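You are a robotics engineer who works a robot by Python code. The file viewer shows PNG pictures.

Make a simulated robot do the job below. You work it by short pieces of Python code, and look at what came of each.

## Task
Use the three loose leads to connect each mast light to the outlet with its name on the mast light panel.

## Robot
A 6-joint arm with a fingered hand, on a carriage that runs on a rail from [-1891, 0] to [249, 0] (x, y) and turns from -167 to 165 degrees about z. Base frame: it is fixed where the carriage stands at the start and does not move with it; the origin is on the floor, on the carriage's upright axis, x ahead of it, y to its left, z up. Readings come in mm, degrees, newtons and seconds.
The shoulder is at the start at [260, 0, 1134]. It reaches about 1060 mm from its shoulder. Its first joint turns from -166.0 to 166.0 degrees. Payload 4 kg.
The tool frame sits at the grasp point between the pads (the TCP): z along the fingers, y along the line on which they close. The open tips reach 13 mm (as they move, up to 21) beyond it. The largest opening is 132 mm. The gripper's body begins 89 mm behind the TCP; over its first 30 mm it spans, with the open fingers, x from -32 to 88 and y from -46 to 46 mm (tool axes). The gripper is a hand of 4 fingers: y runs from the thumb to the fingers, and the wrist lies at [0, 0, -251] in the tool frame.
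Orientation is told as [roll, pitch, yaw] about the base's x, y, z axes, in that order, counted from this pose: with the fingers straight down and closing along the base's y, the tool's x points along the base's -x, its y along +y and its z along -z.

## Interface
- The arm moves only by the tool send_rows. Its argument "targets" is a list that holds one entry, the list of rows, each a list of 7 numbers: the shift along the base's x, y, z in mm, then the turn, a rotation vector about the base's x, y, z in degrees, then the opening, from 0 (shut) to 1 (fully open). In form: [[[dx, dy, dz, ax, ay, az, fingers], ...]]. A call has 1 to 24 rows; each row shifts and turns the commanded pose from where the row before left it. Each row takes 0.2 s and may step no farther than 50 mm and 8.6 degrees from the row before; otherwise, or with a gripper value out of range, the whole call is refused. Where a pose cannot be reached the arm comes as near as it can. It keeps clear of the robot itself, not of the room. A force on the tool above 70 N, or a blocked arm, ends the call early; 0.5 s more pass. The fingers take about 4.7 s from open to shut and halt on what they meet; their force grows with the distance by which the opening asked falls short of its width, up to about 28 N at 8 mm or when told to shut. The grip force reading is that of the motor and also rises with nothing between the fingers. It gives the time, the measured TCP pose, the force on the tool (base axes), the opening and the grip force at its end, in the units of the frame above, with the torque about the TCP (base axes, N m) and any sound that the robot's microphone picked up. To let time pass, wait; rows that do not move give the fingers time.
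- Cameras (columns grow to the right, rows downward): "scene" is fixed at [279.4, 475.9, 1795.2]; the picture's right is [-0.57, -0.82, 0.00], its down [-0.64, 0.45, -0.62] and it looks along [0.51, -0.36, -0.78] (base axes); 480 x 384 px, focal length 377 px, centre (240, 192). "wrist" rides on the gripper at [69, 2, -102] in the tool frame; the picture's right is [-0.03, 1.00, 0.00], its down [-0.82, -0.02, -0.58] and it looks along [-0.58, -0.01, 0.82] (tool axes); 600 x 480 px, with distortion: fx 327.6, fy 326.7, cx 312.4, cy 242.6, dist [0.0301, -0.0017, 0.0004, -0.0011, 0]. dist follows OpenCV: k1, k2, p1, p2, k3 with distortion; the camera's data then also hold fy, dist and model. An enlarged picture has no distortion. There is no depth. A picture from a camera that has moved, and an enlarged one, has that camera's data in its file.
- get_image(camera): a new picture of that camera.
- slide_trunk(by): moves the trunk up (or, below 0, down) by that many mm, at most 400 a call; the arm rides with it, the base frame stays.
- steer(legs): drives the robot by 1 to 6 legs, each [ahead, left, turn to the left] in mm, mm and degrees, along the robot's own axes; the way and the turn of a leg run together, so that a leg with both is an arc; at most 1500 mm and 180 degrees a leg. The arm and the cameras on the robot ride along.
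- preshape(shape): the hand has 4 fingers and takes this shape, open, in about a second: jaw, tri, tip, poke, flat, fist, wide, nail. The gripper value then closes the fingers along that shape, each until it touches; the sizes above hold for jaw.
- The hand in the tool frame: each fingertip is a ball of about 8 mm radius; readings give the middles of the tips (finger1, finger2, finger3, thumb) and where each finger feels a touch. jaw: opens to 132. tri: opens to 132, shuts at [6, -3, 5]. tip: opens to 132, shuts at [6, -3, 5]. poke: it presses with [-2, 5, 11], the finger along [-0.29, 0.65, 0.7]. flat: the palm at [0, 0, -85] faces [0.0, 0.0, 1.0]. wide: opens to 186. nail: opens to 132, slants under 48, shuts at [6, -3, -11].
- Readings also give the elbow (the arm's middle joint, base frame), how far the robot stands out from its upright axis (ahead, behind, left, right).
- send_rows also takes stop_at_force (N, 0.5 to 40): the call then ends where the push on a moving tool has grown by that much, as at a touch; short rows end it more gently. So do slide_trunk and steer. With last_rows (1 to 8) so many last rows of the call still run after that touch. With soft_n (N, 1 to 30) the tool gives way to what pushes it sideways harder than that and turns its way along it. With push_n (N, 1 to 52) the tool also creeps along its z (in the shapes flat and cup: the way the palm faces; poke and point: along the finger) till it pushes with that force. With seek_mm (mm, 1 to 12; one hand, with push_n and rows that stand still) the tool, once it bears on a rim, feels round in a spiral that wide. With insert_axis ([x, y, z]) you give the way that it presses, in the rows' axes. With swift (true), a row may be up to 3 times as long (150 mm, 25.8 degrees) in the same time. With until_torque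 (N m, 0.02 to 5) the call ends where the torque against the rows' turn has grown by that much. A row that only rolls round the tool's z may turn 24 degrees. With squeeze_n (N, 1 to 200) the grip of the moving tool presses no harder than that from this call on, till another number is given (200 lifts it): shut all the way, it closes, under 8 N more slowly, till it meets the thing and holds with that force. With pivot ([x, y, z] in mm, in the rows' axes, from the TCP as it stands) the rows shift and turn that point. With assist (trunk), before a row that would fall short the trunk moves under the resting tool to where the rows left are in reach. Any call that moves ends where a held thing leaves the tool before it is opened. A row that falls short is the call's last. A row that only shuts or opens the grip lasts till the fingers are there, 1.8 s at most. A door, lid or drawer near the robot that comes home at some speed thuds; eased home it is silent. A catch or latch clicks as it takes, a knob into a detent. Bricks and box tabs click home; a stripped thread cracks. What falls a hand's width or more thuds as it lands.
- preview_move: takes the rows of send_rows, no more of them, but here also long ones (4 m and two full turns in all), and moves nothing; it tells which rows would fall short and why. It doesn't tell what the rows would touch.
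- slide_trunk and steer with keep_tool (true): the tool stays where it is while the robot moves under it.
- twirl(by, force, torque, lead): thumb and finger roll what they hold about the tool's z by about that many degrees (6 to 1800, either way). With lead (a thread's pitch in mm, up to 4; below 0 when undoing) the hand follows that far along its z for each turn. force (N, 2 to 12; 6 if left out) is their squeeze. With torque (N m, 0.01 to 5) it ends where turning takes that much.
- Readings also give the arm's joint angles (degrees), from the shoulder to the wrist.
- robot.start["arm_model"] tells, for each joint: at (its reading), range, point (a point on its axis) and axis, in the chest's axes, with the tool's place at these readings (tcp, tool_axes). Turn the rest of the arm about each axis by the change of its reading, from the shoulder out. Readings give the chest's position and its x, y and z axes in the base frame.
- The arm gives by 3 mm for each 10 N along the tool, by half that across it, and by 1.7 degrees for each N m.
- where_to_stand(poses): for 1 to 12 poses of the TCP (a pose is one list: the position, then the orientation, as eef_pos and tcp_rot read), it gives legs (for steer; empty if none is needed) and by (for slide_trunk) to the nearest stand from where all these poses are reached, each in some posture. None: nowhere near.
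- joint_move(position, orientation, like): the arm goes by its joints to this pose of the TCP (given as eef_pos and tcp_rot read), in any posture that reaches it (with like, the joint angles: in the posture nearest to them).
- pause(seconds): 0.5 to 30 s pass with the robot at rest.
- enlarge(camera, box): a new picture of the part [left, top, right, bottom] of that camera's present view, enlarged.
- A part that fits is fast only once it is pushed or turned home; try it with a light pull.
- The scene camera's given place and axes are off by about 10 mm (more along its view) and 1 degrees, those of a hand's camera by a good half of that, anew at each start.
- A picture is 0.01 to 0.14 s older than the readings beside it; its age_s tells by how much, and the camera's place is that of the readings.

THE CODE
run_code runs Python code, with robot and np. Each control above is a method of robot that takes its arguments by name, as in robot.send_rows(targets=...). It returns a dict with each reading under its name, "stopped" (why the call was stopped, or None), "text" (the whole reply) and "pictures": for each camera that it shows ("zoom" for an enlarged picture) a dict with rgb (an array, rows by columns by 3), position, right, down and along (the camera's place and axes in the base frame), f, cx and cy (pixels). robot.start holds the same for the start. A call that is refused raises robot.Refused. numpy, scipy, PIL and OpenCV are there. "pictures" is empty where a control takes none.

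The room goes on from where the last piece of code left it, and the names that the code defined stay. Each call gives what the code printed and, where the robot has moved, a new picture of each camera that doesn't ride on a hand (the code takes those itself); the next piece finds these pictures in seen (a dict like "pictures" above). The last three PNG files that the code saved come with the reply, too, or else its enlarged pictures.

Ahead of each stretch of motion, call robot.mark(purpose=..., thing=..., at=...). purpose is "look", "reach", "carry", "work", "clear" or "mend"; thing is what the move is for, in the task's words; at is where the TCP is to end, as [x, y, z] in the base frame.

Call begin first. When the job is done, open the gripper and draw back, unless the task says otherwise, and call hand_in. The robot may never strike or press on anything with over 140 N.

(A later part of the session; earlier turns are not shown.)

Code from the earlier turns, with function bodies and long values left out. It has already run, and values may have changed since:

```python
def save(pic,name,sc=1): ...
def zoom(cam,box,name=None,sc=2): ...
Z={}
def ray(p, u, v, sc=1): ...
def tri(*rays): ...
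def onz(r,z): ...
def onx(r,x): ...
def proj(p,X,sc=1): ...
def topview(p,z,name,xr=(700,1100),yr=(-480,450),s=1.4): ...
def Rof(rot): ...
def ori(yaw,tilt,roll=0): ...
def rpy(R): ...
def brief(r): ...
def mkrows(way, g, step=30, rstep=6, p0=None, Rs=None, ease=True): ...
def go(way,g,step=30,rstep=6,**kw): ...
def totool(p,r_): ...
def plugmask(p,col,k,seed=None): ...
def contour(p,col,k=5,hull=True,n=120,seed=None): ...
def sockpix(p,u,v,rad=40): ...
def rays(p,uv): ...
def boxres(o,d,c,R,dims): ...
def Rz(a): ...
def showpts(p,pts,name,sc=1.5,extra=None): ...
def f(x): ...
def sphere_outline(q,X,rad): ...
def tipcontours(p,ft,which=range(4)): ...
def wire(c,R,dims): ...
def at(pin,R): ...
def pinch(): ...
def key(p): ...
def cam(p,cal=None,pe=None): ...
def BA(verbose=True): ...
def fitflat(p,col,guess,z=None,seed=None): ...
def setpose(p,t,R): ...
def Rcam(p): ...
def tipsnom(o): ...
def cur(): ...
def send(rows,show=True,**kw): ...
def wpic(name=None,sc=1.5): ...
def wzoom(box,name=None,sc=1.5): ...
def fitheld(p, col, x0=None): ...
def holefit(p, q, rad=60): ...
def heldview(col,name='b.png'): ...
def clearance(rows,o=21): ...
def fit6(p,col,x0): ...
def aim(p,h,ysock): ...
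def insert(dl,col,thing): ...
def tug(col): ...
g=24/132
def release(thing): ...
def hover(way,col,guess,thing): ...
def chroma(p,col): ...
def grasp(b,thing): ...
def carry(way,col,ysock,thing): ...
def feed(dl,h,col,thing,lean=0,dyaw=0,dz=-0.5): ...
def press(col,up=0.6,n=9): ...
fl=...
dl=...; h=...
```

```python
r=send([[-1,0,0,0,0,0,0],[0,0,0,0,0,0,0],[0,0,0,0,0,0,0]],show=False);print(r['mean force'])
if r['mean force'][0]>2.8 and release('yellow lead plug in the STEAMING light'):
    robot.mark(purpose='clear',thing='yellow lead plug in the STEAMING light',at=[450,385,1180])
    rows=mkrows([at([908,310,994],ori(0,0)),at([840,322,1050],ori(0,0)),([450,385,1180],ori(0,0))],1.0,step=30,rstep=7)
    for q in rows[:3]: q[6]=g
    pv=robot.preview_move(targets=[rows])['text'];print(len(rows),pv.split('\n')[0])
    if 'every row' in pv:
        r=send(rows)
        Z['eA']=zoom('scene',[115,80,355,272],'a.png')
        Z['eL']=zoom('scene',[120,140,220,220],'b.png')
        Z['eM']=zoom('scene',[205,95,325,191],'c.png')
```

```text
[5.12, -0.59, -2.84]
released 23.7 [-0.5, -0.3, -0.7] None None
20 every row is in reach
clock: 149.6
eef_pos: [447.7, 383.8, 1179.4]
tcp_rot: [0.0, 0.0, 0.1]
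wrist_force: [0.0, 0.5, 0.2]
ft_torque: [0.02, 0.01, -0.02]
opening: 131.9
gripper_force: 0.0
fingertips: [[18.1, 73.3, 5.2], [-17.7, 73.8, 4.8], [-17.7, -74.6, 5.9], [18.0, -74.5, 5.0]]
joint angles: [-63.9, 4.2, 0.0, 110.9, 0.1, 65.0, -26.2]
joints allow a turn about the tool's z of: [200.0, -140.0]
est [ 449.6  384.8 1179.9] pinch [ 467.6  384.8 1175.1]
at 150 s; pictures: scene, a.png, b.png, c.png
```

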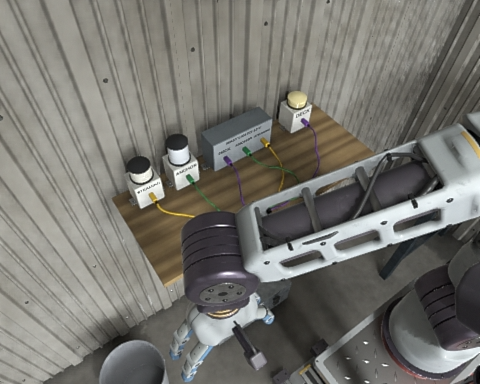

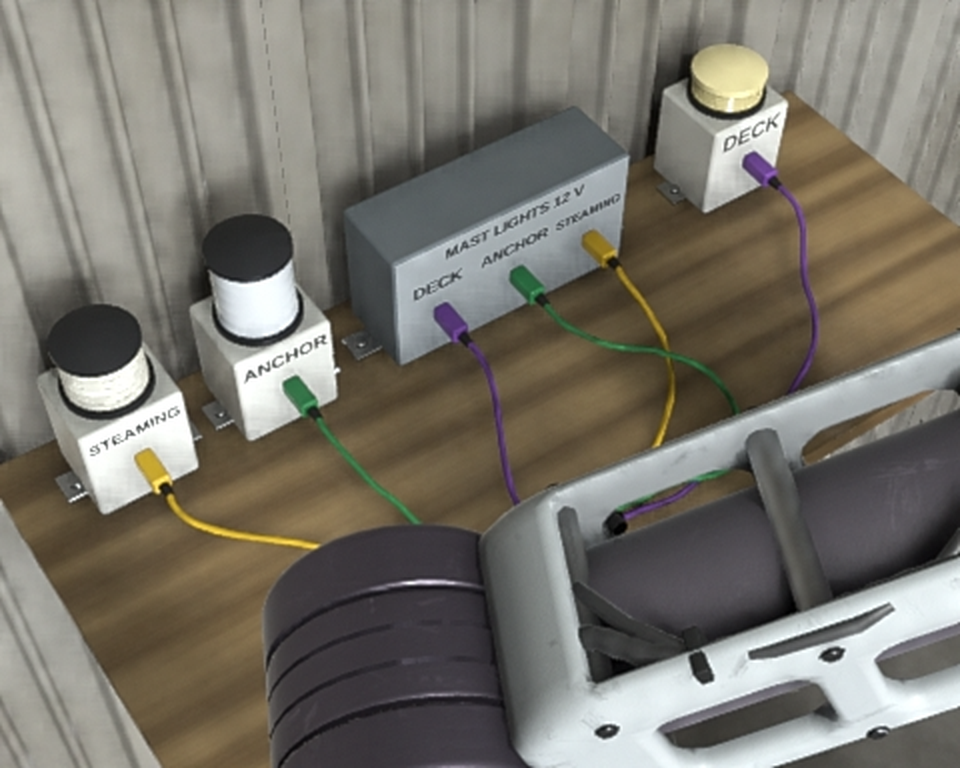

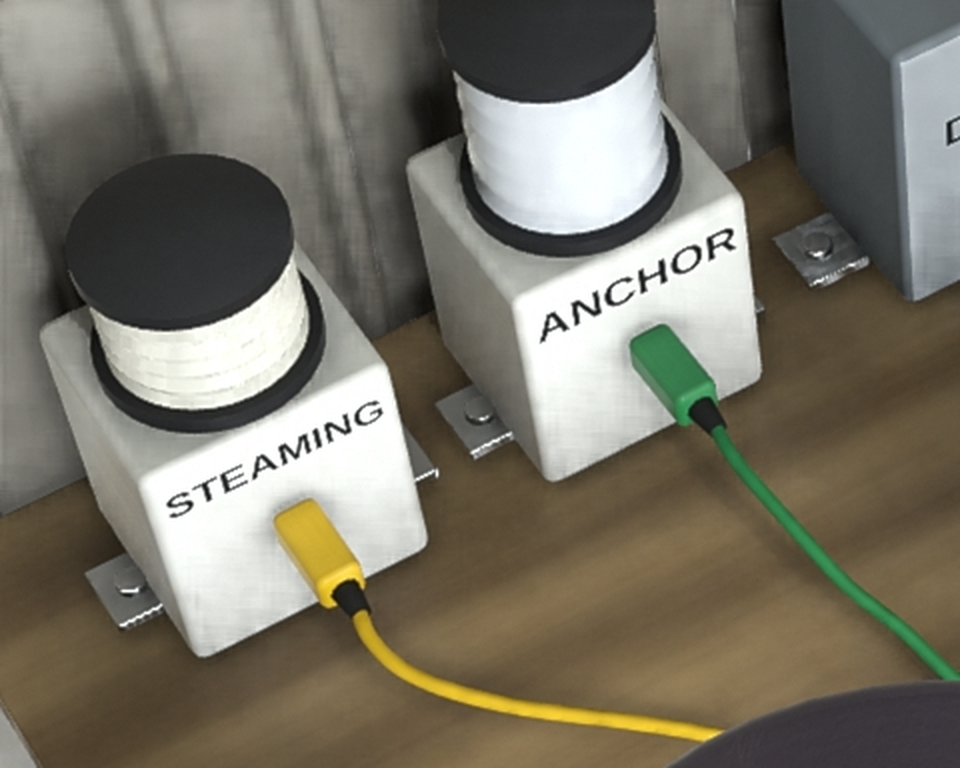

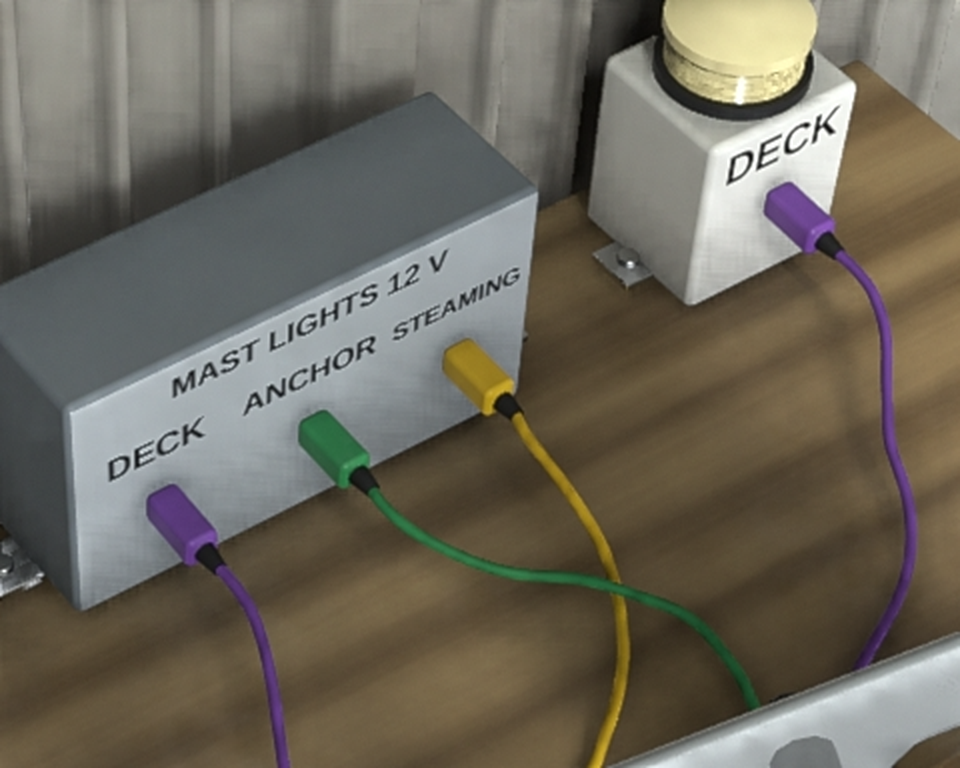

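Request:
hand_in()

```text
Handed in.
```

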